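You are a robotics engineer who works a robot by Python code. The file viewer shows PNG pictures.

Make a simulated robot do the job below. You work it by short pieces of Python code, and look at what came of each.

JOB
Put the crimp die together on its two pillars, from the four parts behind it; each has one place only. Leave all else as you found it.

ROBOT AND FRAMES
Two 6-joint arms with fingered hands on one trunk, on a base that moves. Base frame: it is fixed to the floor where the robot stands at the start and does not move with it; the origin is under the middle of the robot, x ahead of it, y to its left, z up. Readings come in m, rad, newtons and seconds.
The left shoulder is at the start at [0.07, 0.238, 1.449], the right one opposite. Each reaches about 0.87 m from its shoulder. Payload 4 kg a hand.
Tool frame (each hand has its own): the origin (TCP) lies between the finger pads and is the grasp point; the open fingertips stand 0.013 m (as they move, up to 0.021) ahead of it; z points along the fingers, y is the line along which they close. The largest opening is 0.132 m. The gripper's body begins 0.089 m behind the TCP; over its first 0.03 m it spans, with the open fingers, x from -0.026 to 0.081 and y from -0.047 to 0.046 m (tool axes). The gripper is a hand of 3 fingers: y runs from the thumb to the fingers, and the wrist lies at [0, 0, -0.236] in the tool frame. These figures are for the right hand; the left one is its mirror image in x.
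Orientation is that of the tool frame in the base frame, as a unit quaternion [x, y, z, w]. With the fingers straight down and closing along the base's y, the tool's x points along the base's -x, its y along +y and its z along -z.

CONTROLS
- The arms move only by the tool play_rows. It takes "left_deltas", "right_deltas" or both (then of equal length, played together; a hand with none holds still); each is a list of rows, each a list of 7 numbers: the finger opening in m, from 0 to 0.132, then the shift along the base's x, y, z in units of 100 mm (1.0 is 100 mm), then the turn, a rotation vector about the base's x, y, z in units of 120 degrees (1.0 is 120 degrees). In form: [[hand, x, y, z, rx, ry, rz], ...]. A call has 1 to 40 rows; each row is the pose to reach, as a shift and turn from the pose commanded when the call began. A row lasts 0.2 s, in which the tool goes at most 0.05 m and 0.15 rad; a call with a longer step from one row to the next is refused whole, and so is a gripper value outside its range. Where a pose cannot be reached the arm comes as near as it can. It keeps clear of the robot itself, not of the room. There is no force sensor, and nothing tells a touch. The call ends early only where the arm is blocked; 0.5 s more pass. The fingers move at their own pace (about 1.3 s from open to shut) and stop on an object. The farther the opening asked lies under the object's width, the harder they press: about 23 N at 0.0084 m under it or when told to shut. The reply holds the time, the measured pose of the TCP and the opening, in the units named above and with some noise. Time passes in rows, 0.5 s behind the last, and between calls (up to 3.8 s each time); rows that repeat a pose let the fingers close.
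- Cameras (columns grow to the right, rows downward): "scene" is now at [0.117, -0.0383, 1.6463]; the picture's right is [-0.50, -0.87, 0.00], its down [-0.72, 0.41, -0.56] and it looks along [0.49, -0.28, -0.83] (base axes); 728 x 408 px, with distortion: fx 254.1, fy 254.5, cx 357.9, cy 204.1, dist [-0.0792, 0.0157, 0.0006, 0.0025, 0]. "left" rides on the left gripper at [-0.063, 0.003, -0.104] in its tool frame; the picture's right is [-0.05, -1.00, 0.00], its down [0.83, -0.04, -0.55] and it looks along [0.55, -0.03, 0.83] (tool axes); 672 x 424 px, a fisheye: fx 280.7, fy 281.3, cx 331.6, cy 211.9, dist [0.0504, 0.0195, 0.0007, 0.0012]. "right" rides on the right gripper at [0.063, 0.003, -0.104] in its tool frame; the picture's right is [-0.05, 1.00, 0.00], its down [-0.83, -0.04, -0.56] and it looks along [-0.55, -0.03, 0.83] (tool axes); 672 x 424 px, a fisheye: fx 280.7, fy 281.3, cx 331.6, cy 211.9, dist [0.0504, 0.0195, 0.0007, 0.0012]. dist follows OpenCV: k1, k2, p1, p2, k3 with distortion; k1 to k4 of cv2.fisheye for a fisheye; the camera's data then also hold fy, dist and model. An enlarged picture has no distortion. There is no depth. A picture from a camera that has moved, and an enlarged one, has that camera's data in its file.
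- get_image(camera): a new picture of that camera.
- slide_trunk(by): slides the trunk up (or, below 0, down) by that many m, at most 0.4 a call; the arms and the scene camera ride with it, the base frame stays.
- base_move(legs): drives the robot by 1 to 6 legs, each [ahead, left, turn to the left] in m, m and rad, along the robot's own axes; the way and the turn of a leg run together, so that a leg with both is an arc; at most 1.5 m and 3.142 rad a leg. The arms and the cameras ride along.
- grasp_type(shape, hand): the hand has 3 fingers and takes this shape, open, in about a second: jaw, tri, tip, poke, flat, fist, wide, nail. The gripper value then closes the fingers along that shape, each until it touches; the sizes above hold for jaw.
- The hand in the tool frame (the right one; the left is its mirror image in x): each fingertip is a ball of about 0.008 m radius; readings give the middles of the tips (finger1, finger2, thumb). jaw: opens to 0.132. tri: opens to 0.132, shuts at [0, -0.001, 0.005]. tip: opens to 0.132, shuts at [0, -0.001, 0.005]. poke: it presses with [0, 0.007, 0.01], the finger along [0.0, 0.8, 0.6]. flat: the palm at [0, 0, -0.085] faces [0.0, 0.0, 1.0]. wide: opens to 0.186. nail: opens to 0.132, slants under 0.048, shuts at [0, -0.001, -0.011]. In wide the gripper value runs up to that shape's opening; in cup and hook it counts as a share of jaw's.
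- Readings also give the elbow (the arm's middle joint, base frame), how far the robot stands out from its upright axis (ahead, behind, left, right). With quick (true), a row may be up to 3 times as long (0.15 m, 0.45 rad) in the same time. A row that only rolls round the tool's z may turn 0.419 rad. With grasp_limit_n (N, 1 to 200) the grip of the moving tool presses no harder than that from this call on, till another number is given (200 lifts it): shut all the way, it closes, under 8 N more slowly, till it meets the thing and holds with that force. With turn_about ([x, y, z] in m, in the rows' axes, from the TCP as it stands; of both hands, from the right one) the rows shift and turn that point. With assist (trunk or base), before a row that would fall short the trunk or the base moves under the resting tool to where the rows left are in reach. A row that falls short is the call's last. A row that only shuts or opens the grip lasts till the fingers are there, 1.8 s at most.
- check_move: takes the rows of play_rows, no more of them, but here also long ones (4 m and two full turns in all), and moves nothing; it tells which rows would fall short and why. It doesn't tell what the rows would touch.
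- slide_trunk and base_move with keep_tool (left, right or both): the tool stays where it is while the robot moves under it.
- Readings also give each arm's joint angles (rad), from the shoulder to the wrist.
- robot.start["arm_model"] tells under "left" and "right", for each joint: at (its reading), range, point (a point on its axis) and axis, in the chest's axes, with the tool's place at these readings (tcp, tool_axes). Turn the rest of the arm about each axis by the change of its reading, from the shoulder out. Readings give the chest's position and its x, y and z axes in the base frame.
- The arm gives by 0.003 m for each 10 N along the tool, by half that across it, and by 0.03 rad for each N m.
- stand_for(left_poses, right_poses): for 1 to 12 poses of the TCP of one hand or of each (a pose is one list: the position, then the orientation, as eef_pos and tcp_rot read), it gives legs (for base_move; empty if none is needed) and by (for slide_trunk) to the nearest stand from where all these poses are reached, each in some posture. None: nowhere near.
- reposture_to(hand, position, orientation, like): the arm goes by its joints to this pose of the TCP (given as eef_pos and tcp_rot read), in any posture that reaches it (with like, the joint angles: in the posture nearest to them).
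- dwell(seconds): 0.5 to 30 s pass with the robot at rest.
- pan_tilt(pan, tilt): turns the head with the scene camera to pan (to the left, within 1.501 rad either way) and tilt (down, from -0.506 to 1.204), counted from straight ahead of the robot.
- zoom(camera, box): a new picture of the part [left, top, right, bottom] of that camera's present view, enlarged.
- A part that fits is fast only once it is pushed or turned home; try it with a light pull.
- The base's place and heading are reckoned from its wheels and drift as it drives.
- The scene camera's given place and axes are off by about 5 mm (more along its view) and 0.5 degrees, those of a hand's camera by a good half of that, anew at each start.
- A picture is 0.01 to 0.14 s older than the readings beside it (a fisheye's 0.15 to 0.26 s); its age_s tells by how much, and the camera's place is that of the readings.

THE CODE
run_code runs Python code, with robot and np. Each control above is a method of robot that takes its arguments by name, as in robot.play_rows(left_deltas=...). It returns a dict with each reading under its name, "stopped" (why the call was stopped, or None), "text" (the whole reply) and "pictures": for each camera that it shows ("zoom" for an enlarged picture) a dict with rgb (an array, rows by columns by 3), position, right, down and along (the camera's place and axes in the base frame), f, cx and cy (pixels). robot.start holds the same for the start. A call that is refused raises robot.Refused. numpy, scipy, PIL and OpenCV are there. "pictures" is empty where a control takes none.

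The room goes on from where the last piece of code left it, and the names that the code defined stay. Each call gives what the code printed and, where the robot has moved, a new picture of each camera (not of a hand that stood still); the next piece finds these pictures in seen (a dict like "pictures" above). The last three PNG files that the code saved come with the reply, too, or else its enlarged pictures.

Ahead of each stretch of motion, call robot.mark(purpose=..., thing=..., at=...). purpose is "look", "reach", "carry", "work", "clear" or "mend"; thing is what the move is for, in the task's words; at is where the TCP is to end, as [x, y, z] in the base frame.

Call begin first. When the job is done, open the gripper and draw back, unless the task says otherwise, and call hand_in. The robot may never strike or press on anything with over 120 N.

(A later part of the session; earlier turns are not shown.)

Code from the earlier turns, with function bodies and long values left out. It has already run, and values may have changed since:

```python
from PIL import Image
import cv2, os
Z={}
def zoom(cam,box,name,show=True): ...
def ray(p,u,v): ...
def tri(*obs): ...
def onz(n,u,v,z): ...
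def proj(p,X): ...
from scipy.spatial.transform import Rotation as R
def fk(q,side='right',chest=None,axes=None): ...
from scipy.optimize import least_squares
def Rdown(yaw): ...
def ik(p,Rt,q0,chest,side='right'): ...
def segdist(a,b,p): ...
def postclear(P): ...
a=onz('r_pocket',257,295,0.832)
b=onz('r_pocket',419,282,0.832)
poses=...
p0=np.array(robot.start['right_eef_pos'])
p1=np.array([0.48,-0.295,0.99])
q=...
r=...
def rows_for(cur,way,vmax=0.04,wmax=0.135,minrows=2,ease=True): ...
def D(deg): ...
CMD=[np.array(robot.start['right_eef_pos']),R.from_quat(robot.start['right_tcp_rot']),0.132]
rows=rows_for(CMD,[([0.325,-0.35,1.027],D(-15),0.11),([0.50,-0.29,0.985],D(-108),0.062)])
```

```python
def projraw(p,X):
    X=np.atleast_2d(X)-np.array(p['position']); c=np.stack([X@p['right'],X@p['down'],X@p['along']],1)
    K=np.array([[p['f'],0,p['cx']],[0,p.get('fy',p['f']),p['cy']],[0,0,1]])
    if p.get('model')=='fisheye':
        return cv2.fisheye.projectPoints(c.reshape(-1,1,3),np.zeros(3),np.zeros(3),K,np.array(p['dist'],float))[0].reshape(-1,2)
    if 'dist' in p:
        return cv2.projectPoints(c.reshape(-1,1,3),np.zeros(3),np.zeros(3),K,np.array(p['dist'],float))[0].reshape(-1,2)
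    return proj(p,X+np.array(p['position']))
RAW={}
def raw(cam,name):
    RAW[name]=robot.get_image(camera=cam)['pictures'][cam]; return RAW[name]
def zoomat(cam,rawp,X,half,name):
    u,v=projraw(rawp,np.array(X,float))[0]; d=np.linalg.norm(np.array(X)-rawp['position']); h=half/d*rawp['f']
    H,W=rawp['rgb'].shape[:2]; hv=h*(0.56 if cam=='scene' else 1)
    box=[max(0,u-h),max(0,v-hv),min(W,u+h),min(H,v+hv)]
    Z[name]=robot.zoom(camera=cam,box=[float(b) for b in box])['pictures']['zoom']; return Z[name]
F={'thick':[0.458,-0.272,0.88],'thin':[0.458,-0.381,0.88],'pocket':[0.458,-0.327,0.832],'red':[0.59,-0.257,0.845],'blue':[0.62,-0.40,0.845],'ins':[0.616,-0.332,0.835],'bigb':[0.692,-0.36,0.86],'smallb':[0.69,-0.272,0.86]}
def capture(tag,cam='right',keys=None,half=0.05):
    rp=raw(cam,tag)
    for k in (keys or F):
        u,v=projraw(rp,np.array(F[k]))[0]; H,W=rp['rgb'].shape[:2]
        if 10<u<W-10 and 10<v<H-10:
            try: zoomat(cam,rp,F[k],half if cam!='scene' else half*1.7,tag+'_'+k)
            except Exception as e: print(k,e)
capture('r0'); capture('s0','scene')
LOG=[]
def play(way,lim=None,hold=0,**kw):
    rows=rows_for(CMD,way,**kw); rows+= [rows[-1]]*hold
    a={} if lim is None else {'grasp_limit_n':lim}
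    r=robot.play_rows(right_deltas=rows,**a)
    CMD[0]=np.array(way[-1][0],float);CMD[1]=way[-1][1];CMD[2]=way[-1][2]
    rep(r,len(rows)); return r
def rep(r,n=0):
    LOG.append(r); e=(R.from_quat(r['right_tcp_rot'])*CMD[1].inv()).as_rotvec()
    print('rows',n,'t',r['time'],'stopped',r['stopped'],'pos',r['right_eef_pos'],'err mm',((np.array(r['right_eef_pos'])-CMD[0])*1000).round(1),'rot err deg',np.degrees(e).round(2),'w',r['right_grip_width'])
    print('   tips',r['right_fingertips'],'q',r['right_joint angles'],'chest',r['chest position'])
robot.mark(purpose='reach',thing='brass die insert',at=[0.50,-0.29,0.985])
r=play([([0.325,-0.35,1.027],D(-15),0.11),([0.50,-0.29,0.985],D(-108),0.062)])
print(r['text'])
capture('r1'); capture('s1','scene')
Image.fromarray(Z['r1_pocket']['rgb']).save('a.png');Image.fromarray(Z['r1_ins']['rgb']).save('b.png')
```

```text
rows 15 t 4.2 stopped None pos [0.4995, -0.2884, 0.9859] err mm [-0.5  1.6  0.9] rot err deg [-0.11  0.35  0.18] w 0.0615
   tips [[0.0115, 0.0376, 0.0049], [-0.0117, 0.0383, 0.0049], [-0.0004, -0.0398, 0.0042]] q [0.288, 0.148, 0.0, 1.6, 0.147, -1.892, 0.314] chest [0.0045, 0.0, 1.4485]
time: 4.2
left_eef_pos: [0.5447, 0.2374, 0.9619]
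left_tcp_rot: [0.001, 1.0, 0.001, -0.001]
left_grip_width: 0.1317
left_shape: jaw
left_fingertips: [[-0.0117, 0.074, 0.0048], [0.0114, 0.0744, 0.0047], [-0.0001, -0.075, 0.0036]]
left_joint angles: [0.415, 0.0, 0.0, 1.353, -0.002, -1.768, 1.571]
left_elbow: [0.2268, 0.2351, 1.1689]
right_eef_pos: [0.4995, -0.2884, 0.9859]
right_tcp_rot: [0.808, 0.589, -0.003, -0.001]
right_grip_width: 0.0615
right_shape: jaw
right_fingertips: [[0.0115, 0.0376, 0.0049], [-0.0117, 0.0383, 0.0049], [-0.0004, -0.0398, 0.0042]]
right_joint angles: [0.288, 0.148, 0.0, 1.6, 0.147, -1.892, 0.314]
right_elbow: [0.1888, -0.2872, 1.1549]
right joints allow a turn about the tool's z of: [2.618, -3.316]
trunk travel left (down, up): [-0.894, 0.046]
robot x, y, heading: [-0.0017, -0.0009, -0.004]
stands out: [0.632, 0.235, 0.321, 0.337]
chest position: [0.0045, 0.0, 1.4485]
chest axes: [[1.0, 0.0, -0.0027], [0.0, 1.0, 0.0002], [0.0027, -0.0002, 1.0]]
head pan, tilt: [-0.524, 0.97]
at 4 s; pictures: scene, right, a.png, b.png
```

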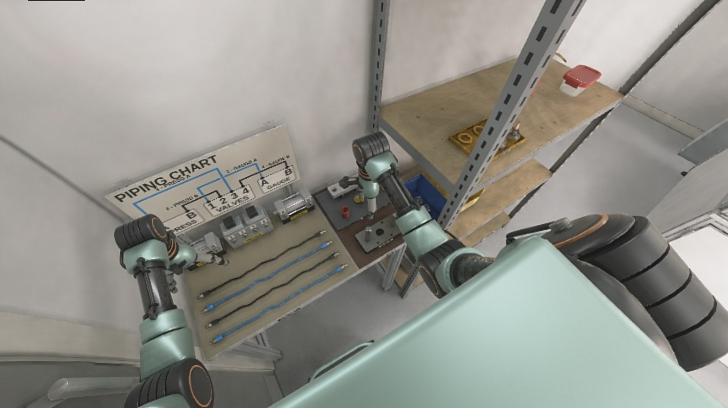

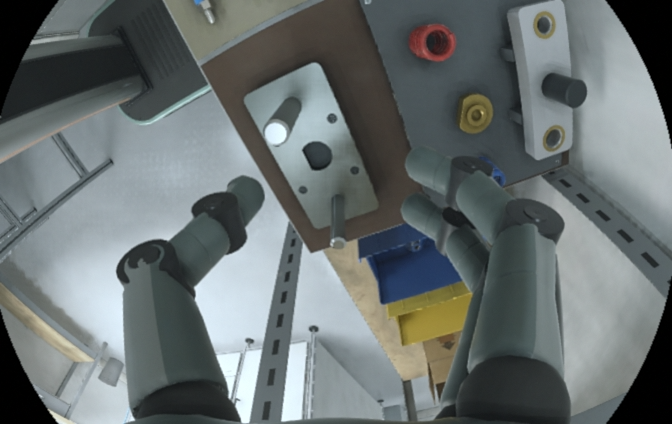

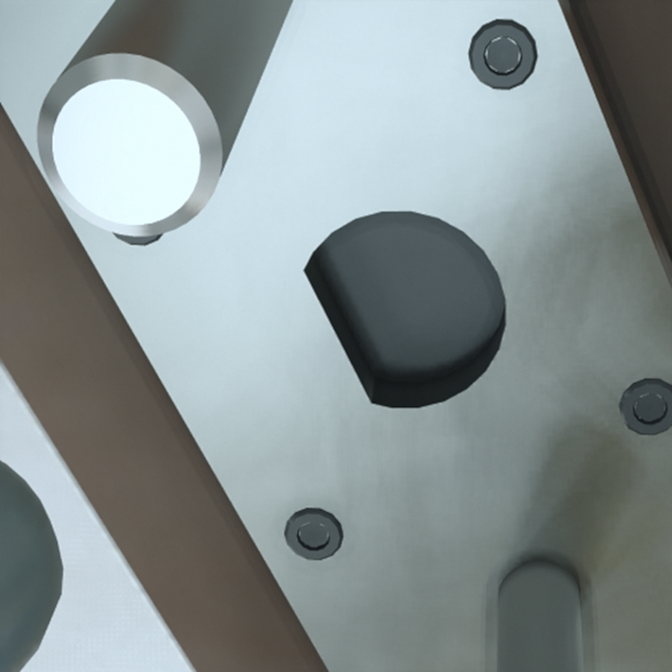

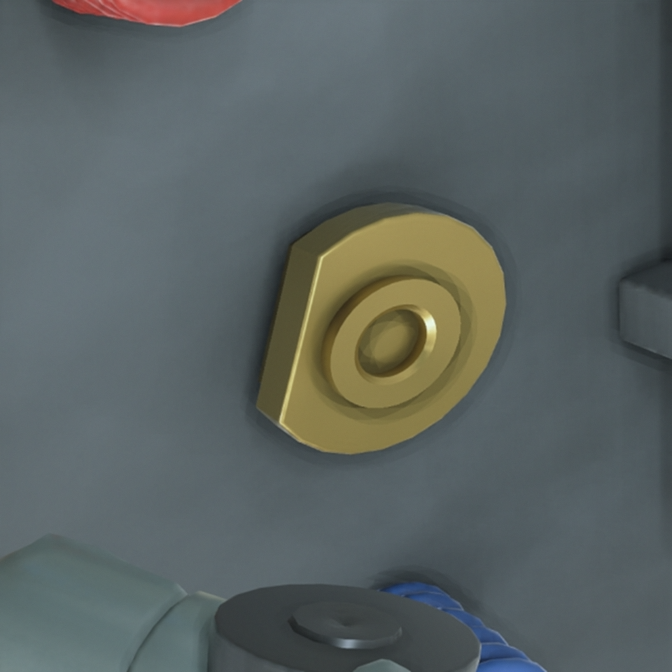

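```python
def show(*names):
    for i,n in enumerate(names): Image.fromarray(Z[n]['rgb'] if isinstance(n,str) else n).save('v%d.png'%i)
def mosaic(names,cols=2,fn='m.png'):
    ims=[Z[n]['rgb'] if isinstance(n,str) else n for n in names]; H=max(i.shape[0] for i in ims);W=max(i.shape[1] for i in ims)
    rows=(len(ims)+cols-1)//cols; M=np.zeros((rows*H,cols*W,3),np.uint8)
    for k,i in enumerate(ims): M[k//cols*H:k//cols*H+i.shape[0],k%cols*W:k%cols*W+i.shape[1]]=i
    Image.fromarray(M).save(fn)
print([k for k in Z if k[:2] in('r0','r1')])
mosaic(['r1_thick','r1_thin'],fn='m1.png');mosaic(['r1_red','r1_blue'],fn='m2.png');mosaic(['r1_bigb','r1_smallb'],fn='m3.png')
print({a:b for a,b in RAW['r1'].items() if a!='rgb'})
```

```text
['r0_thick', 'r0_thin', 'r0_pocket', 'r0_red', 'r0_blue', 'r0_ins', 'r0_bigb', 'r0_smallb', 'r1_thick', 'r1_thin', 'r1_pocket', 'r1_red', 'r1_blue', 'r1_ins', 'r1_bigb', 'r1_smallb']
{'position': array([ 0.5219, -0.2289,  1.0904]), 'right': array([ 0.9355, -0.3532, -0.0053]), 'down': array([-0.2902, -0.7769,  0.559 ]), 'along': array([-0.2015, -0.5213, -0.8292]), 'f': 280.7, 'cx': 331.6, 'cy': 211.9, 'fy': 281.3, 'dist': array([0.0504, 0.0195, 0.0007, 0.0012]), 'model': 'fisheye', 'age_s': 0.183}
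at 4 s; pictures: m1.png, m2.png, m3.png
```

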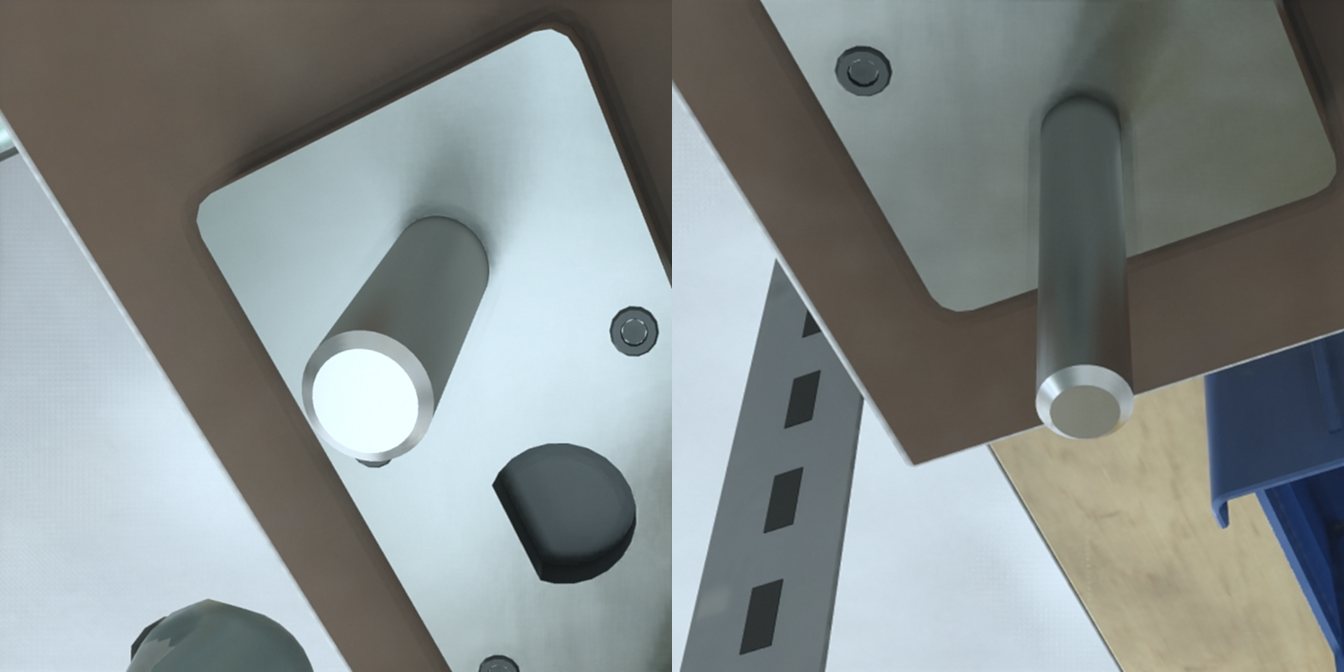

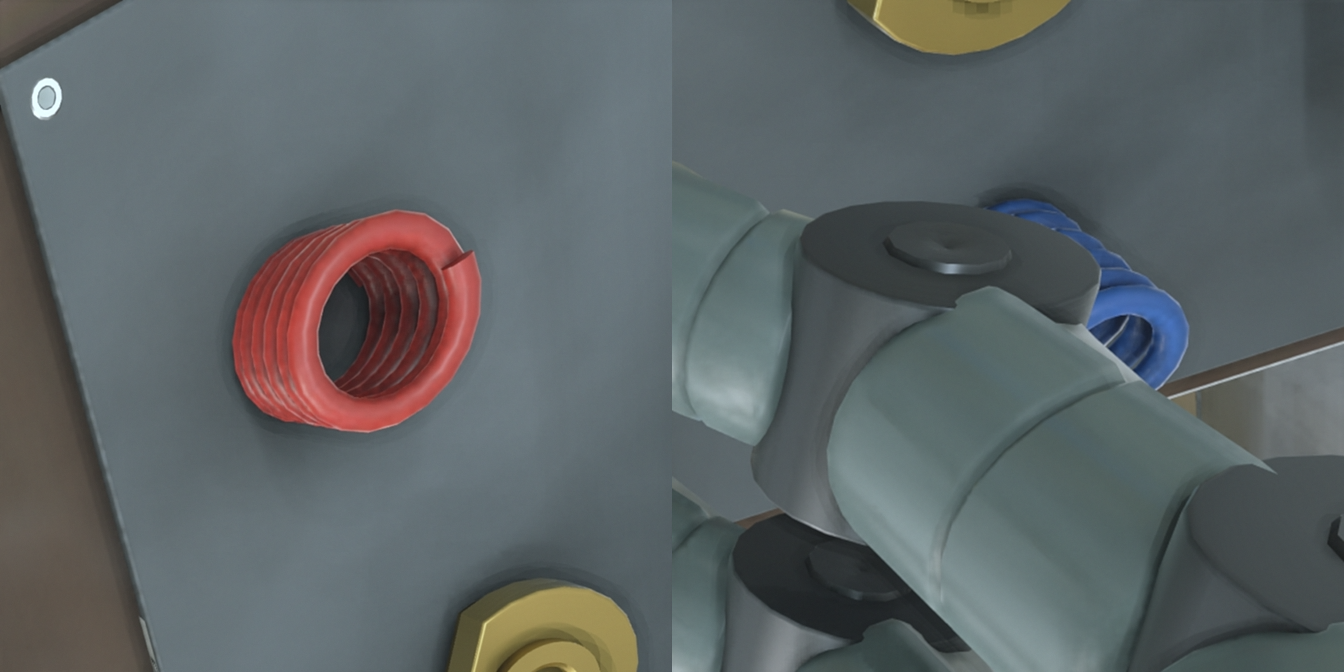

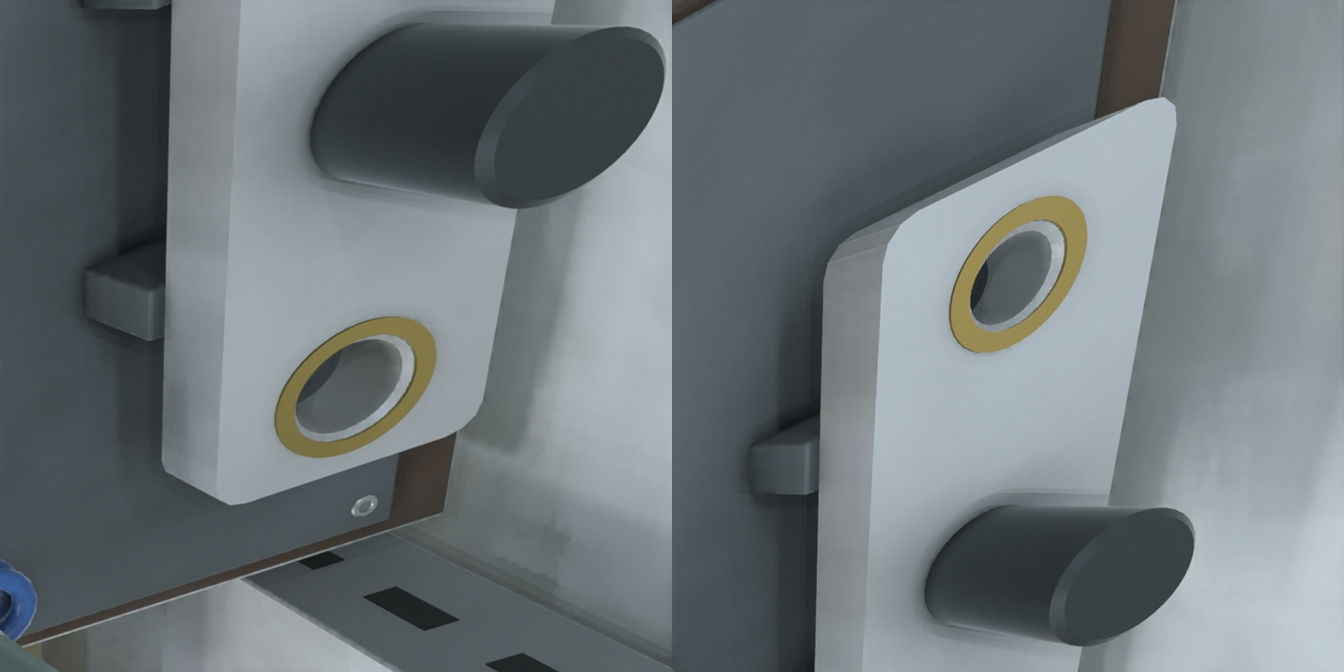

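```python
from scipy.ndimage import map_coordinates, gaussian_filter
def edgefit(name,c,r,z,search=8,arc=(0,360),fixr=False,sign=0,chan=None,n=90,it=3):
    """fit horizontal circle (centre c xy, radius r at height z) to edges"""
    p=Z[name]; im=p['rgb'].astype(float)
    im=gaussian_filter(im,(1,1,0)) if chan is None else gaussian_filter(im@np.array(chan,float),1)[...,None]
    th=np.radians(np.linspace(arc[0],arc[1],n,endpoint=False)); c=np.array(c[:2],float)
    for k in range(it):
        def pts(rr,t=th): return proj(p,np.c_[c[0]+rr*np.cos(t),c[1]+rr*np.sin(t),np.full(len(t),z)])
        a=pts(r); tg=pts(r,th+0.01)-pts(r,th-0.01); nn=np.c_[tg[:,1],-tg[:,0]]; nn/=np.linalg.norm(nn,axis=1)[:,None]
        nn*=np.sign(np.sum(nn*(pts(r*1.05)-a),1))[:,None]
        s=np.arange(-search,search+.01,0.25); xy=a[:,None]+s[None,:,None]*nn[:,None]
        prof=np.stack([map_coordinates(im[...,j],[xy[...,1],xy[...,0]],order=1,mode='nearest') for j in range(im.shape[2])],-1)
        g=np.gradient(prof,axis=1); g=np.linalg.norm(g,axis=2) if sign==0 else sign*g.sum(2)
        g=gaussian_filter(g,(0,2)); j=g.argmax(1); e=xy[np.arange(len(th)),j]; ok=(j>0)&(j<len(s)-1)&(e[:,0]>1)&(e[:,1]>1)&(e[:,0]<im.shape[1]-2)&(e[:,1]<im.shape[0]-2)
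        W=np.array([onz(p,u,v,z)[:2] for u,v in e[ok]])
        f=(lambda x:(np.linalg.norm(W-x[:2],axis=1)-(r if fixr else x[2]))*1000)
        so=least_squares(f,np.r_[c,r],loss='cauchy',f_scale=0.1,x_scale=1e-3); c=so.x[:2]; r=r if fixr else so.x[2]; search=max(3,search*0.6)
    return np.r_[c,z],r,float(np.median(np.abs(so.fun))),e[ok]
OBS=[]
def addc(name,key,u,v,r,z,**kw):
    X,rr,res,e=edgefit(name,onz(name,u,v,z),r,z,**kw); uv=proj(name,X)[0]
    OBS[:]=[o for o in OBS if not(o[0]==name and o[1]==key)]
    OBS.append((name,key,uv[0],uv[1])); print(name,key,uv.round(1),X,'r %.2f res %.2f'%(rr*1000,res))
def addp(name,key,u,v):
    OBS[:]=[o for o in OBS if not(o[0]==name and o[1]==key)]; OBS.append((name,key,u,v))
zb=0.832;zp=0.911
addc('r_pocket','s_nr',131,196,0.0047,zb);addc('r_pocket','s_nl',546,164,0.0047,zb);addc('r_pocket','s_fr',150,515,0.0047,zb);addc('r_pocket','s_fl',531,488,0.0047,zb)
addc('r1_pocket','s_fl',503,54,0.0047,zb);addc('r1_pocket','s_nr',314,534,0.0047,zb);addc('r1_pocket','s_fr',649,407,0.0047,zb,arc=(60,300))
addc('r_base','thick',579,466,0.0078,zp,search=4);addc('r_base','thin',151,478,0.0052,zp,search=4)
addc('r1_pocket','thick',126,152,0.0078,zp);addc('r1_thin','thin',1085-672,411,0.0052,zp)
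addp('r_pocket','fl_r',257,295);addp('r_pocket','fl_l',419,282);addp('r1_pocket','fl_l',304,270);addp('r1_pocket','fl_r',372,402)
addp('r_insert','if_r',269,295);addp('r_insert','if_l',415,322);addp('r1_ins','if_l',322,256);addp('r1_ins','if_r',280,424)
addc('r_parts','bigb',186,436,0.0135,0.862,chan=[1,0,-1],sign=-1,search=5);addc('r_parts','smallb',495,421,0.011,0.862,chan=[1,0,-1],sign=-1,search=5)
addc('r1_bigb','bigb',356,388,0.0135,0.862,chan=[1,0,-1],sign=-1);addc('r1_smallb','smallb',1018-672,274,0.011,0.862,chan=[1,0,-1],sign=-1)
addp('r_parts','m_fr',37,401);addp('r1_bigb','m_fr',364,506);addp('r_base','m_nl',640,478);addp('r1_red','m_nl',46,98)
addp('r_insert','boss',317,377);addp('r1_ins','boss',395,343)
addp('r_parts','shank',353,523);addp('r1_smallb','shank',1128-672,577)
for k in sorted(set(o[1] for o in OBS)):
    oo=[(o[0],o[2],o[3]) for o in OBS if o[1]==k]
    if len(oo)>1: X,res=tri(*oo); print(k,X,round(res[0]*2000,2))
```

```text
r_pocket s_nr [129.9 195.8] [ 0.4316 -0.3578  0.832 ] r 4.92 res 0.06
r_pocket s_nl [545.3 163.4] [ 0.4293 -0.2988  0.832 ] r 4.93 res 0.06
r_pocket s_fr [149.8 514.8] [ 0.4906 -0.3553  0.832 ] r 4.93 res 0.06
r_pocket s_fl [530.4 487.8] [ 0.4883 -0.2963  0.832 ] r 4.94 res 0.06
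r1_pocket s_fl [502.6  54.1] [ 0.4966 -0.2937  0.832 ] r 4.82 res 0.03
r1_pocket s_nr [313.5 533.6] [ 0.4404 -0.3549  0.832 ] r 4.86 res 0.03
r1_pocket s_fr [650.1 406.3] [ 0.4992 -0.3524  0.832 ] r 4.92 res 0.03
r_base thick [579.8 466.7] [ 0.4591 -0.2718  0.911 ] r 7.44 res 0.01
r_base thin [151.1 479. ] [ 0.4576 -0.3823  0.911 ] r 4.82 res 0.01
r1_pocket thick [126.1 153. ] [ 0.4655 -0.2697  0.911 ] r 7.39 res 0.01
r1_thin thin [412.7 411.8] [ 0.4719 -0.3751  0.911 ] r 4.75 res 0.03
r_parts bigb [185.2 436.6] [ 0.694  -0.3722  0.862 ] r 14.20 res 0.10
r_parts smallb [494.6 421. ] [ 0.6902 -0.2629  0.862 ] r 11.81 res 0.09
r1_bigb bigb [354.  389.1] [ 0.7042 -0.368   0.862 ] r 14.17 res 0.08
r1_smallb smallb [344.7 276.5] [ 0.6994 -0.2591  0.862 ] r 11.70 res 0.05
bigb [ 0.7106 -0.3726  0.8528] 1.83
boss [ 0.6317 -0.3321  0.8355] 1.68
fl_l [ 0.455  -0.3148  0.8236] 1.87
fl_r [ 0.4562 -0.3391  0.8236] 1.85
if_l [ 0.6223 -0.3142  0.8317] 2.6
if_r [ 0.6133 -0.341   0.8315] 2.01
m_fr [ 0.751  -0.4329  0.811 ] 2.23
m_nl [ 0.564  -0.2031  0.8103] 1.91
s_fl [ 0.4954 -0.2949  0.8239] 1.74
s_fr [ 0.498  -0.3555  0.8237] 1.84
s_nr [ 0.4375 -0.3581  0.8236] 1.8
shank [ 0.7093 -0.3161  0.8873] 1.92
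smallb [ 0.7056 -0.2596  0.8532] 1.47
thick [ 0.4638 -0.2702  0.9064] 1.18
thin [ 0.4687 -0.3832  0.9002] 1.29
at 4 s; pictures: none, as the robot has not moved
```

```python
robot.mark(purpose='reach',thing='brass die insert',at=[0.61,-0.33,0.985])
r=robot.base_move(legs=[[0.11,-0.04,0.0]],keep_tool='left')
print(r['text'])
```

```text
time: 7.2
left_eef_pos: [0.55, 0.2365, 0.962]
left_tcp_rot: [0.001, 1.0, 0.0, -0.001]
left_grip_width: 0.1317
left_shape: jaw
left_fingertips: [[-0.0117, 0.074, 0.0048], [0.0114, 0.0744, 0.0047], [-0.0001, -0.075, 0.0036]]
left_joint angles: [0.07, 0.143, 0.0, 1.806, 0.148, -1.871, 1.606]
left_elbow: [0.2377, 0.2417, 1.1342]
right_eef_pos: [0.6144, -0.3293, 0.9848]
right_tcp_rot: [0.808, 0.589, -0.004, 0.0]
right_grip_width: 0.0615
right_shape: jaw
right_fingertips: [[0.0115, 0.0376, 0.0049], [-0.0117, 0.0383, 0.0049], [-0.0004, -0.0398, 0.0042]]
right_joint angles: [0.29, 0.148, 0.0, 1.599, 0.147, -1.892, 0.312]
right_elbow: [0.3019, -0.3257, 1.1552]
trunk travel left (down, up): [-0.894, 0.046]
robot x, y, heading: [0.1133, -0.0429, 0.001]
stands out: [0.573, 0.257, 0.361, 0.337]
chest position: [0.1182, -0.0409, 1.449]
chest axes: [[1.0, -0.0006, -0.0035], [0.0006, 1.0, 0.0], [0.0035, 0.0, 1.0]]
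head pan, tilt: [-0.524, 0.97]
at 7 s; pictures: scene, right, left
```

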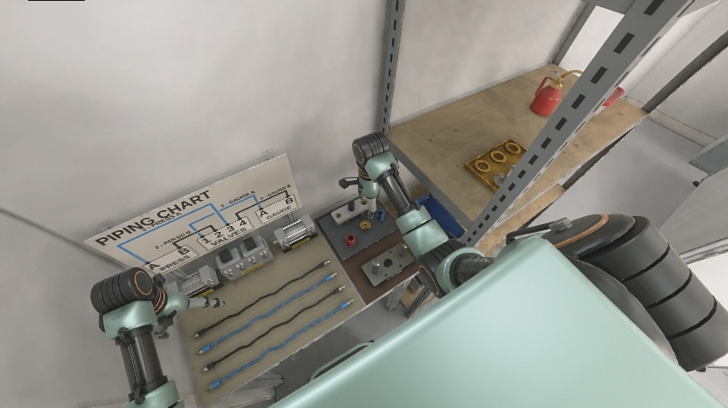

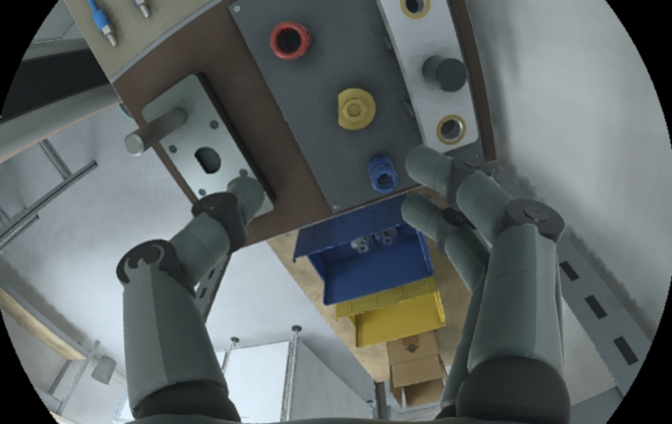

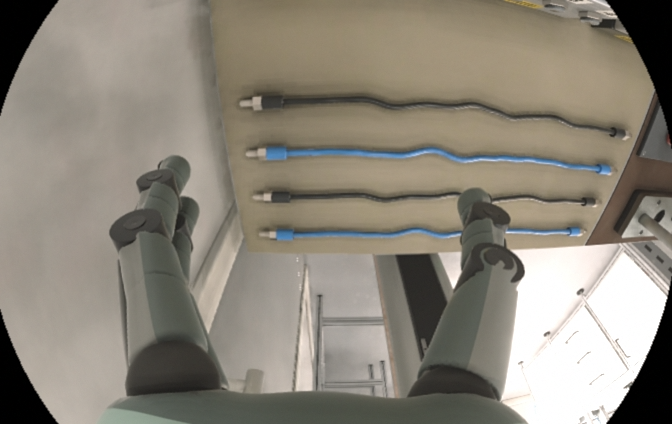

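```python
F.update({'thick':[0.464,-0.27,0.875],'thin':[0.468,-0.383,0.87],'pocket':[0.467,-0.327,0.824],'red':[0.604,-0.256,0.835],'blue':[0.635,-0.40,0.835],'ins':[0.63,-0.332,0.83],'bigb':[0.71,-0.36,0.853],'smallb':[0.706,-0.272,0.853]})
CMD[0]=np.array([0.6144,-0.3298,0.9845]); CMD[1]=D(-108+0.28)
capture('r2'); capture('s2','scene')
mosaic(['r2_ins','r2_blue'],fn='m1.png');mosaic(['r2_red','r2_pocket'],fn='m2.png');mosaic(['r2_bigb','r2_smallb'],fn='m3.png')
```

```text
at 7 s; pictures: m1.png, m2.png, m3.png
```

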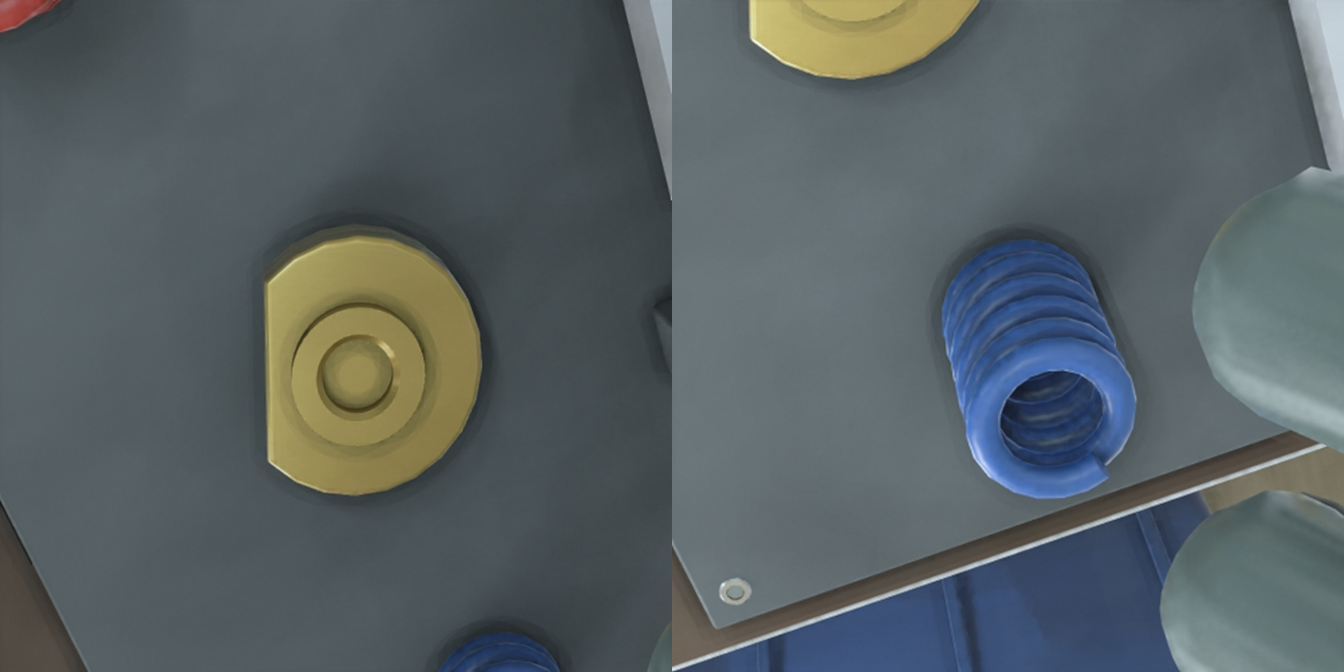

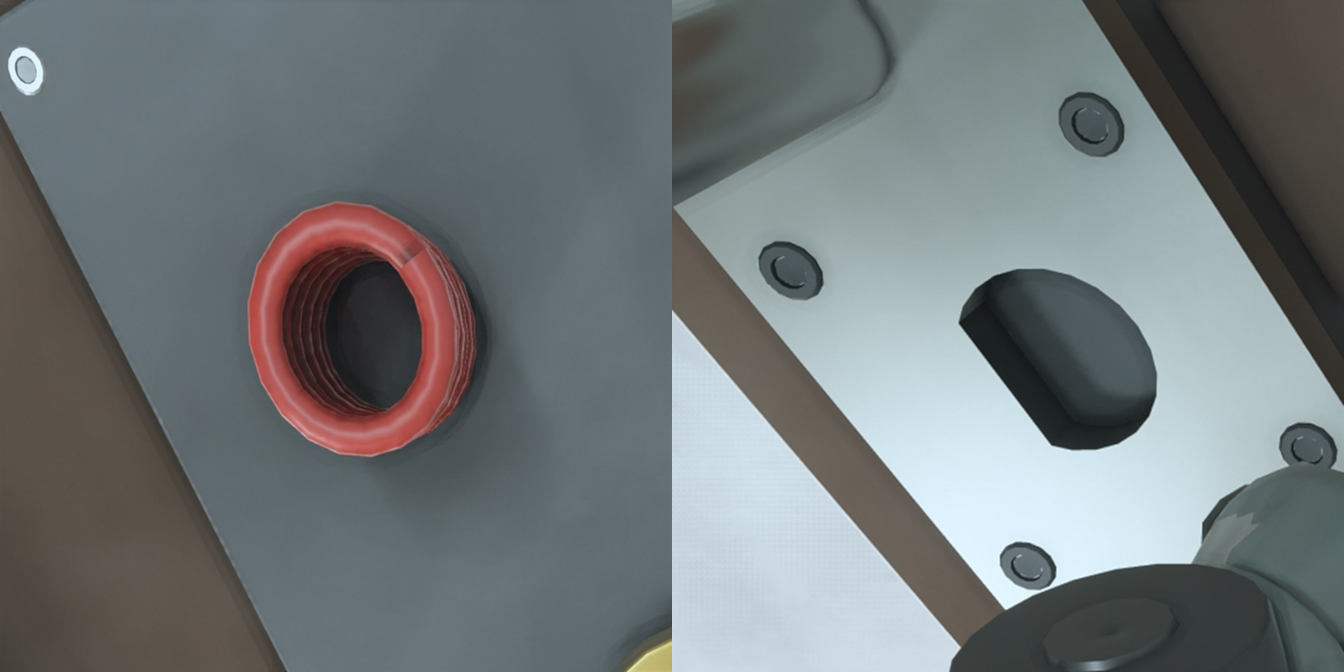

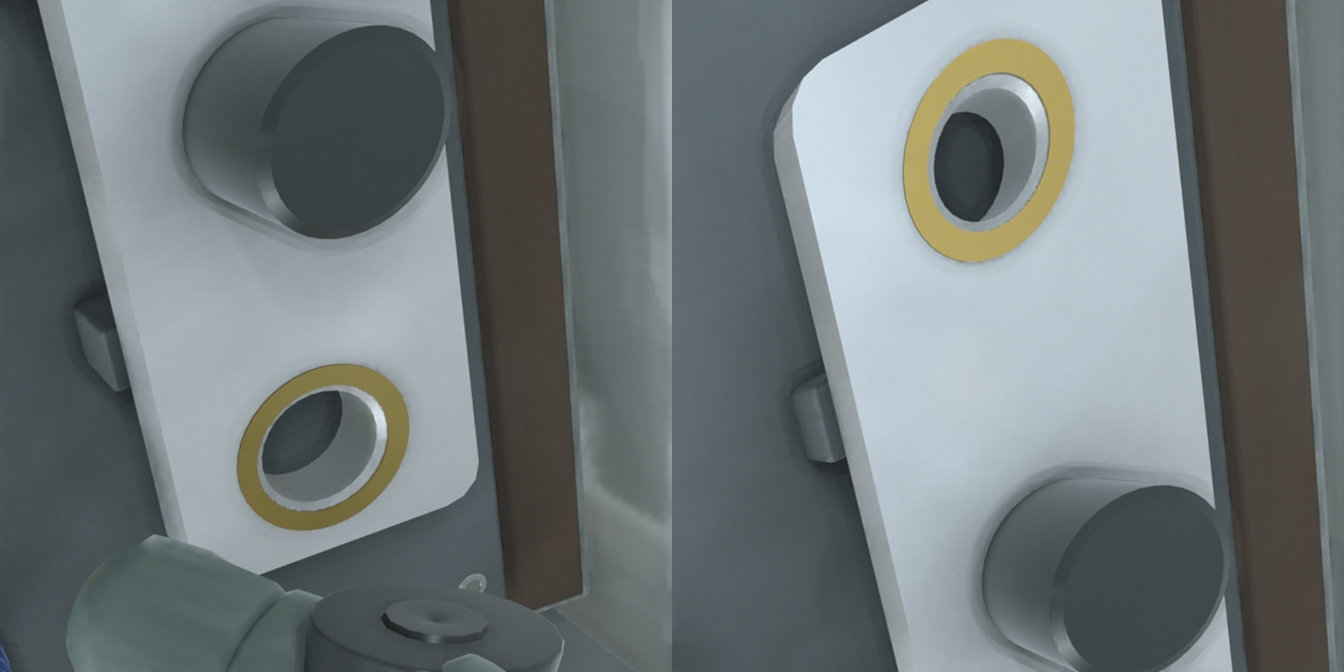

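```python
zb=0.824
addc('r2_pocket','s_fl',1091-672,124,0.005,zb);addc('r2_pocket','s_nl',791-672,270,0.005,zb);addc('r2_pocket','s_nr',1028-672,565,0.005,zb)
addp('r2_pocket','fl_l',959-672,321);addp('r2_pocket','fl_r',1052-672,445)
addc('r2_bigb','bigb',323,447,0.0145,0.853,chan=[1,0,-1],sign=-1);addc('r2_smallb','smallb',989-672,150,0.012,0.853,chan=[1,0,-1],sign=-1)
addp('r2_ins','if_l',268,283);addp('r2_ins','if_r',270,461)
addc('r2_ins','boss',358,376,0.010,0.8355,search=3);addc('r1_ins','boss',395,343,0.010,0.8355,search=3);addc('r_insert','boss',317,377,0.010,0.8355,search=3)
addp('r2_red','m_nl',26,71);addp('r2_blue','m_nr',735-672,591);addp('r_base','m_nr',12,518)
addp('r2_bigb','m_fr',473,586)
addc('r2_bigb','shank',357,132,0.0125,0.887,arc=(-80,80),search=4)
OBS[:]=[o for o in OBS if o[1]!='shank']
o,d=ray(RAW['r2'],134,144); print(onz(RAW['r2'],134,144,0.906))
zoomat('right',RAW['r2'],[0.464,-0.27,0.9],0.03,'r2_thick')
uv=proj('r2_thick',[0.464,-0.27,0.906])[0]; print(uv)
show('r2_thick')
def viewof(n):
    if n.startswith('r_'): return 'r0'
    if n.startswith('s_'): return 's0'
    return n.split('_')[0]
OLD={'r0','r1','s0','s1'}
def corr(p,mt,vw=np.zeros(6),odo=None):
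    Rc=np.stack([p['right'],p['down'],p['along']],1); U,_,Vt=np.linalg.svd(Rc); Rc=U@Vt
    pos=np.array(p['position'])+Rc@mt[:3]+vw[:3]; Rc=R.from_rotvec(vw[3:]).as_matrix()@Rc@R.from_rotvec(mt[3:]).as_matrix()
    if odo is not None:
        Ro=R.from_euler('z',odo[2]).as_matrix(); pos=Ro@pos+np.r_[odo[:2],0]; Rc=Ro@Rc
    q=dict(p); q.update(position=pos,right=Rc[:,0],down=Rc[:,1],along=Rc[:,2]); return q
BA={}
def ba(verbose=True):
    keys=sorted(k for k in set(o[1] for o in OBS) if len(set(viewof(o[0]) for o in OBS if o[1]==k))>1); ob=[o for o in OBS if o[1] in keys]
    views=sorted(set(viewof(o[0]) for o in ob))
    X0=np.array([tri(*[(o[0],o[2],o[3]) for o in ob if o[1]==k])[0] for k in keys])
    sig=np.r_[[.003]*3,[.005]*3,[.005]*3,[.009]*3,[.002,.002,.003],np.tile([.0004]*3+[.002]*3,len(views))]; n0=len(sig)
    def f(x):
        X=x[n0:].reshape(-1,3); res=[]; cache={}
        for n,k,u,v in ob:
            vw=viewof(n); i=views.index(vw)
            if n not in cache: cache[n]=corr(Z[n],x[:6] if vw[0]=='r' else x[6:12],x[15+6*i:21+6*i],x[12:15] if vw in OLD else None)
            res+=list((proj(cache[n],X[keys.index(k)])[0]-[u,v])/(0.7 if k[:2] in('s_','th','bi','sm','bo') and vw[0]=='r' else 1.5))
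        return np.r_[res,x[:n0]/sig]
    s=least_squares(f,np.r_[np.zeros(n0),X0.ravel()],x_scale=1e-3,loss='soft_l1',f_scale=2); x=s.x
    cov=np.linalg.inv(s.jac.T@s.jac); sd=np.sqrt(np.diag(cov))
    BA.update(mt=x[:6],ms=x[6:12],odo=x[12:15],vw={v:x[15+6*i:21+6*i] for i,v in enumerate(views)},X={k:x[n0+3*i:n0+3*i+3] for i,k in enumerate(keys)})
    if verbose:
        print('mount mm',(x[:3]*1e3).round(2),'+-',(sd[:3]*1e3).round(2),'deg',np.degrees(x[3:6]).round(2),'+-',np.degrees(sd[3:6]).round(2),'odo',x[12:15]); print('scene',x[6:12])
        for v in views: print(' ',v,(BA['vw'][v][:3]*1e3).round(2),np.degrees(BA['vw'][v][3:]).round(2))
        for i,k in enumerate(keys): print(' ',k,BA['X'][k],(sd[n0+3*i:n0+3*i+3]*1e3).round(1))
        rr=s.fun[:2*len(ob)].reshape(-1,2); print('rms',np.sqrt((rr**2).mean()).round(2),[(ob[i][:2],rr[i].round(1)) for i in range(len(ob)) if np.abs(rr[i]).max()>2.5])
def C(n):
    vw=viewof(n); return corr(Z[n],BA['mt'] if vw[0]=='r' else BA['ms'],BA['vw'].get(vw,np.zeros(6)),BA['odo'] if vw in OLD else None)
addp('s_base','thick',253,168);addp('s_base','thin',495,41);addp('s_base','s_fr',379,112);addp('s_base','s_nr',465,222);addp('s_base','s_nl',342,294)
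addp('s_parts','boss',394,229);addp('s_parts','bigb',386,77);addp('s_parts','smallb',204,165);addp('s_parts','m_fr',441,40);addp('s_parts','m_nr',622,251)
ba()
```

```text
r2_pocket s_fl [419.  124.3] [ 0.4983 -0.2971  0.824 ] r 5.00 res 0.04
r2_pocket s_nl [118.5 270.4] [ 0.4381 -0.2996  0.824 ] r 5.01 res 0.05
r2_pocket s_nr [355.6 565.7] [ 0.4405 -0.36    0.824 ] r 5.01 res 0.05
r2_bigb bigb [322.1 449.7] [ 0.713  -0.3747  0.853 ] r 14.57 res 0.04
r2_smallb smallb [315.9 153.9] [ 0.7084 -0.2622  0.853 ] r 12.06 res 0.01
r2_ins boss [357.8 377.8] [ 0.634  -0.3345  0.8355] r 10.57 res 0.02
r1_ins boss [394.6 344.5] [ 0.6322 -0.3332  0.8355] r 10.63 res 0.02
r_insert boss [317.3 378.4] [ 0.6312 -0.3315  0.8355] r 10.58 res 0.01
r2_bigb shank [347.9 129.2] [ 0.7103 -0.3175  0.887 ] r 13.59 res 0.04
[ 0.4691 -0.2716  0.906 ]
[333.3993 375.8971]
mount mm [ 0.05 -0.3   1.85] +- [0.95 2.2  2.37] deg [ 0.07 -0.18 -0.13] +- [0.11 0.15 0.21] odo [ 0.0025 -0.001  -0.001 ]
scene [-0.0035 -0.0054 -0.0023  0.0022 -0.0021 -0.0055]
  r0 [-0.01  0.01  0.04] [-0.02 -0.03 -0.02]
  r1 [ 0.07 -0.06 -0.24] [0.02 0.01 0.  ]
  r2 [-0.08  0.04  0.17] [ 0.02 -0.01  0.02]
  s0 [0.03 0.01 0.03] [-0.01 -0.    0.02]
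  bigb [ 0.7122 -0.375   0.8504] [1.4 1.2 3.7]
  boss [ 0.6329 -0.3345  0.8338] [1.1 1.1 3.8]
  fl_l [ 0.4567 -0.3169  0.822 ] [1.1 1.2 3.8]
  fl_r [ 0.4578 -0.3413  0.8221] [1.  1.1 3.8]
  if_l [ 0.6241 -0.3169  0.8292] [1.1 1.2 3.8]
  if_r [ 0.615  -0.3433  0.8292] [1.  1.1 3.8]
  m_fr [ 0.7529 -0.4355  0.8081] [1.7 1.3 4. ]
  m_nl [ 0.5657 -0.2055  0.8082] [1.3 1.8 3.9]
  m_nr [ 0.5757 -0.4433  0.8075] [0.9 0.9 3.9]
  s_fl [ 0.4969 -0.2972  0.8223] [1.  1.3 3.8]
  s_fr [ 0.4996 -0.3576  0.8221] [0.9 1.  3.8]
  s_nl [ 0.4365 -0.2997  0.8224] [1.2 1.3 3.8]
  s_nr [ 0.4391 -0.3601  0.8223] [1.1 1.1 3.8]
  smallb [ 0.7076 -0.2621  0.8505] [1.5 1.6 3.7]
  thick [ 0.4656 -0.2725  0.9048] [1.1 1.4 3.5]
  thin [ 0.4703 -0.3851  0.8986] [0.9 0.9 3.5]
rms 0.38 []
at 7 s; pictures: v0.png
```

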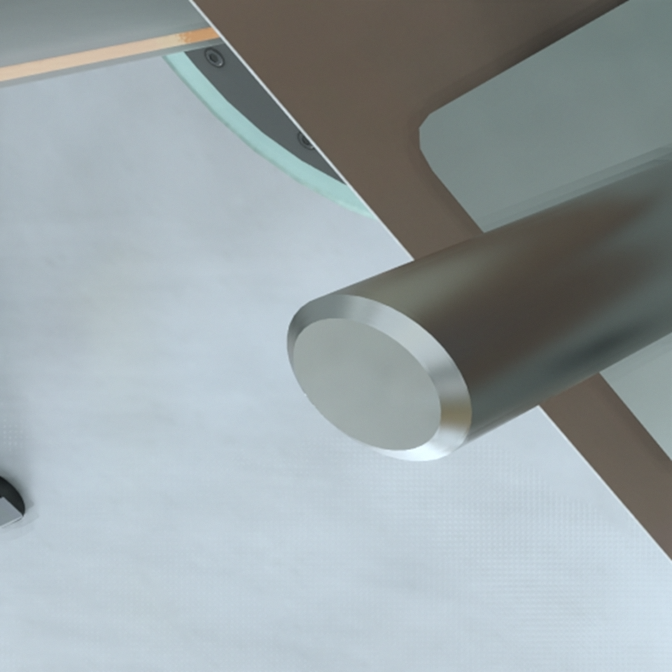

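```python
addc('r2_thick','thick',367,384,0.0075,0.9055,arc=(-90,90))
ba(False); X=BA['X']
def zon(p,u,v,xy):
    o,d=ray(p,u,v); t=np.dot(np.array(xy[:2])-o[:2],d[:2])/np.dot(d[:2],d[:2]); return (o+t*d)
print('collar bottom',zon(C('r_insert'),267,250,X['if_r']),zon(C('r1_ins'),293,245,X['if_l']),zon(C('r1_ins'),257,405,X['if_r']))
print('spigot bottom on mat',onz(C('r_insert'),262,222,0.8075),onz(C('r_insert'),382,246,0.8075))
def cf(n,c,r,z,**kw):
    Z['_t']=C(n); Xc,rr,res,e=edgefit('_t',c,r,z,**kw); print(n,Xc,'r %.2f res %.2f'%(rr*1000,res)); return Xc,rr,e
cf('r2_ins',X['boss'],0.020,X['if_l'][2],arc=(-130,60),search=8);
pc=(X['s_fl']+X['s_fr']+X['s_nl']+X['s_nr'])/4; print('centre',pc,(X['thick']+X['thin'])/2)
for n in('r1_pocket','r_pocket','r2_pocket'): cf(n,pc,0.0165,pc[2],arc=(-120,120),search=8)
def yawof(a,b): d=b-a; return np.degrees(np.arctan2(-d[0],d[1]))
print('yaws: pocket',yawof(X['fl_r'],X['fl_l']),'pillars',yawof(X['thin'],X['thick']),'screws',yawof(X['s_fr'],X['s_fl']),'insert',yawof(X['if_r'],X['if_l']),'plate',yawof(X['bigb'],X['smallb']))
def ldist(a,b,c): d=(b-a)[:2]/np.linalg.norm((b-a)[:2]); return abs(d[0]*(c-a)[1]-d[1]*(c-a)[0])
print('flat dist pocket',ldist(X['fl_r'],X['fl_l'],pc),'collar',ldist(X['if_r'],X['if_l'],X['boss']))
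# pocket depth
print('pocket floor',zon(C('r2_pocket'),1076-672,414,X['fl_r']),zon(C('r2_pocket'),988-672,303,X['fl_l']))
print('red',tri((C('r2_red'),352,329),(C('r1_red'),381,321),(C('r_parts'),544,229)))
print('blue',tri((C('r2_blue'),1051-672,417),(C('r_parts'),91,313),(C('s_parts'),504,150)))
```

```text
r2_thick thick [367.1 385.3] [ 0.4662 -0.2722  0.9055] r 7.57 res 0.01
collar bottom [ 0.6149 -0.3426  0.8188] [ 0.6239 -0.317   0.8181] [ 0.6152 -0.3431  0.8182]
spigot bottom on mat [ 0.6202 -0.3424  0.8075] [ 0.6282 -0.3192  0.8075]
r2_ins [ 0.633  -0.3344  0.8293] r 19.98 res 0.04
centre [ 0.468  -0.3286  0.8223] [ 0.468  -0.3287  0.9017]
r1_pocket [ 0.4681 -0.3285  0.8223] r 16.37 res 0.04
r_pocket [ 0.4679 -0.3286  0.8223] r 16.38 res 0.04
r2_pocket [ 0.4681 -0.3286  0.8223] r 16.38 res 0.04
yaws: pocket 2.5529821524514436 pillars 2.419657866465489 screws 2.4910808411007945 insert -19.008820053040363 plate 2.3753085274812817
flat dist pocket 0.010781545162547888 collar 0.014100560623012294
pocket floor [ 0.4576 -0.3408  0.8103] [ 0.4569 -0.3175  0.8121]
red (array([ 0.6042, -0.2562,  0.8483]), [0.0002455511273229181, 0.00010788460376666874, 0.0002940264176208103])
blue (array([ 0.6392, -0.4054,  0.8491]), [4.820712082837792e-05, 0.00010576083457101717, 0.00013394934226945577])
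at 7 s; pictures: none, as the robot has not moved
```

```python
def toolcam(p,rd):
    """camera dict in tool frame, using nominal mount + fitted correction"""
    q=corr(p,BA['mt']); Rt=R.from_quat(rd['right_tcp_rot']).as_matrix(); t=np.array(rd['right_eef_pos'])
    q.update(position=Rt.T@(q['position']-t),right=Rt.T@q['right'],down=Rt.T@q['down'],along=Rt.T@q['along']); return q
tc=toolcam(RAW['r2'],r); print(tc['position'],tc['right'],tc['down'],tc['along'])
tc0=toolcam(RAW['r0'],robot.start); print(tc0['position'],tc0['right'],tc0['down'],tc0['along'])
def onx(p,u,v,x):
    o,d=ray(p,u,v); return o+d*(x-o[0])/d[0]
print('finger knuckles',onx(tc,470,163,0.023),onx(tc,532,212,0.024),'outer',onx(tc,560,225,0.02),onx(tc,565,380,0.02))
print('thumb knuckles',onx(tc,214,203,0.012),onx(tc,146,257,0.013),'outer',onx(tc,117,270,0.008))
Z['r2_tips']=robot.zoom(camera='right',box=[380,130,500,250])['pictures']['zoom']
Z['r2_thumb']=robot.zoom(camera='right',box=[180,150,290,260])['pictures']['zoom']
def drawsph(p,im,c,rad,col=(255,0,0)):
    d=c-p['position']; L=np.linalg.norm(d); d/=L; a=np.cross(d,[0,1,0]);a/=np.linalg.norm(a);b=np.cross(d,a)
    t=np.linspace(0,2*np.pi,60); rr=rad*np.sqrt(1-(rad/L)**2); cc=c-d*rad*rad/L
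    uv=proj(p,cc+rr*(np.cos(t)[:,None]*a+np.sin(t)[:,None]*b)); cv2.polylines(im,[np.int32(uv*16)],True,col,1,cv2.LINE_AA,4)
ims=[]
for n in('r2_thumb','r2_tips'):
    p=toolcam(Z[n],r); im=Z[n]['rgb'].copy()
    for c in r['right_fingertips']: drawsph(p,im,np.array(c),0.008)
    ims.append(im)
mosaic(ims)
```

```text
[ 0.0614  0.0039 -0.1044] [-0.0514  0.9987  0.0064] [-0.8325 -0.0394 -0.5527] [-0.5517 -0.0337  0.8334]
[ 0.0612  0.0043 -0.1024] [-0.0514  0.9987  0.0027] [-0.8309 -0.0412 -0.5549] [-0.5541 -0.0308  0.8319]
finger knuckles [ 0.023   0.05   -0.0189] [ 0.024   0.054  -0.0517] outer [ 0.02   0.065 -0.053] [ 0.02    0.0386 -0.0924]
thumb knuckles [ 0.012  -0.0427 -0.0207] [ 0.013  -0.0542 -0.0516] outer [ 0.008  -0.0687 -0.0527]
at 7 s; pictures: m.png
```

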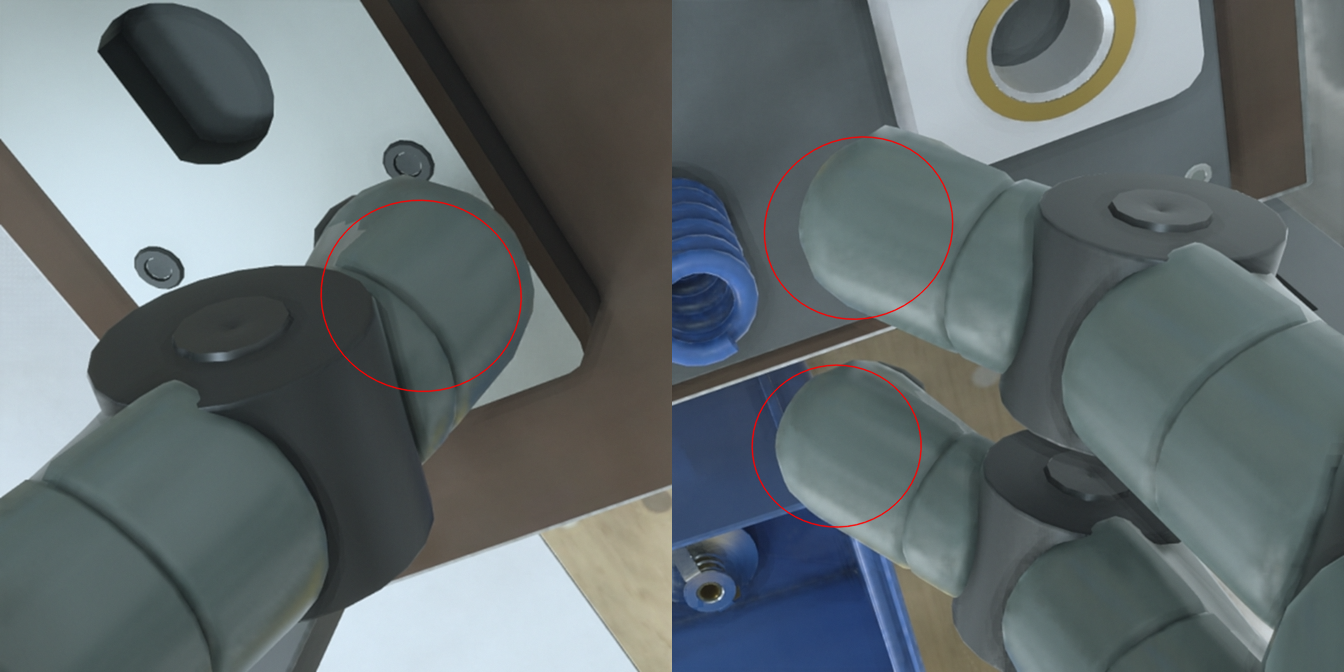

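```python
zt=X['bigb'][2]
for uv in[(62,0),(125,290),(185,555)]: print('near top edge',onz(C('r2_bigb'),*uv,zt))
for uv in[(240,0),(216,490)]: print('near top edge r1',onz(C('r1_bigb'),*uv,zt))
for uv in[(431,0),(478,465)]: print('far top edge',onz(C('r2_bigb'),*uv,zt))
e=onz(C('r1_bigb'),230,250,zt)
o,d=ray(C('r1_bigb'),168,250); print('bottom edge',o+d*(e[0]-o[0])/d[0])
print('rib',onz(C('r1_bigb'),85,272,0.8075),onz(C('r1_bigb'),85,315,0.8075),onz(C('r2_bigb'),75,308,0.8075))
print('ends',onz(C('r2_smallb'),870-672,35,zt),onz(C('r2_bigb'),350,540,zt))
print('open knuckles',onx(tc0,517,170,0.023),onx(tc0,547,220,0.024),onx(tc0,163,206,0.012),onx(tc0,144,258,0.013))
Z['r2_f']=robot.zoom(camera='right',box=[380,130,600,420])['pictures']['zoom']
im=cv2.resize(RAW['r0']['rgb'][130:424,440:620],None,fx=3,fy=3,interpolation=cv2.INTER_CUBIC)
im2=cv2.resize(RAW['r2']['rgb'][130:424,390:590],None,fx=3,fy=3,interpolation=cv2.INTER_CUBIC)
mosaic([im,im2])
```

```text
near top edge [ 0.6837 -0.293   0.8504]
near top edge [ 0.6848 -0.3365  0.8504]
near top edge [ 0.6864 -0.3859  0.8504]
near top edge r1 [ 0.6832 -0.2916  0.8504]
near top edge r1 [ 0.6874 -0.3892  0.8504]
far top edge [ 0.7349 -0.3124  0.8504]
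far top edge [ 0.7377 -0.3873  0.8504]
bottom edge [ 0.6855 -0.3393  0.8325]
rib [ 0.6835 -0.3483  0.8075] [ 0.6838 -0.3587  0.8075] [ 0.6835 -0.348   0.8075]
ends [ 0.6943 -0.2438  0.8504] [ 0.7151 -0.3936  0.8504]
open knuckles [ 0.023   0.0664 -0.0237] [ 0.024   0.0566 -0.0542] [ 0.012  -0.0643 -0.0194] [ 0.013  -0.0537 -0.0503]
at 7 s; pictures: m.png
```

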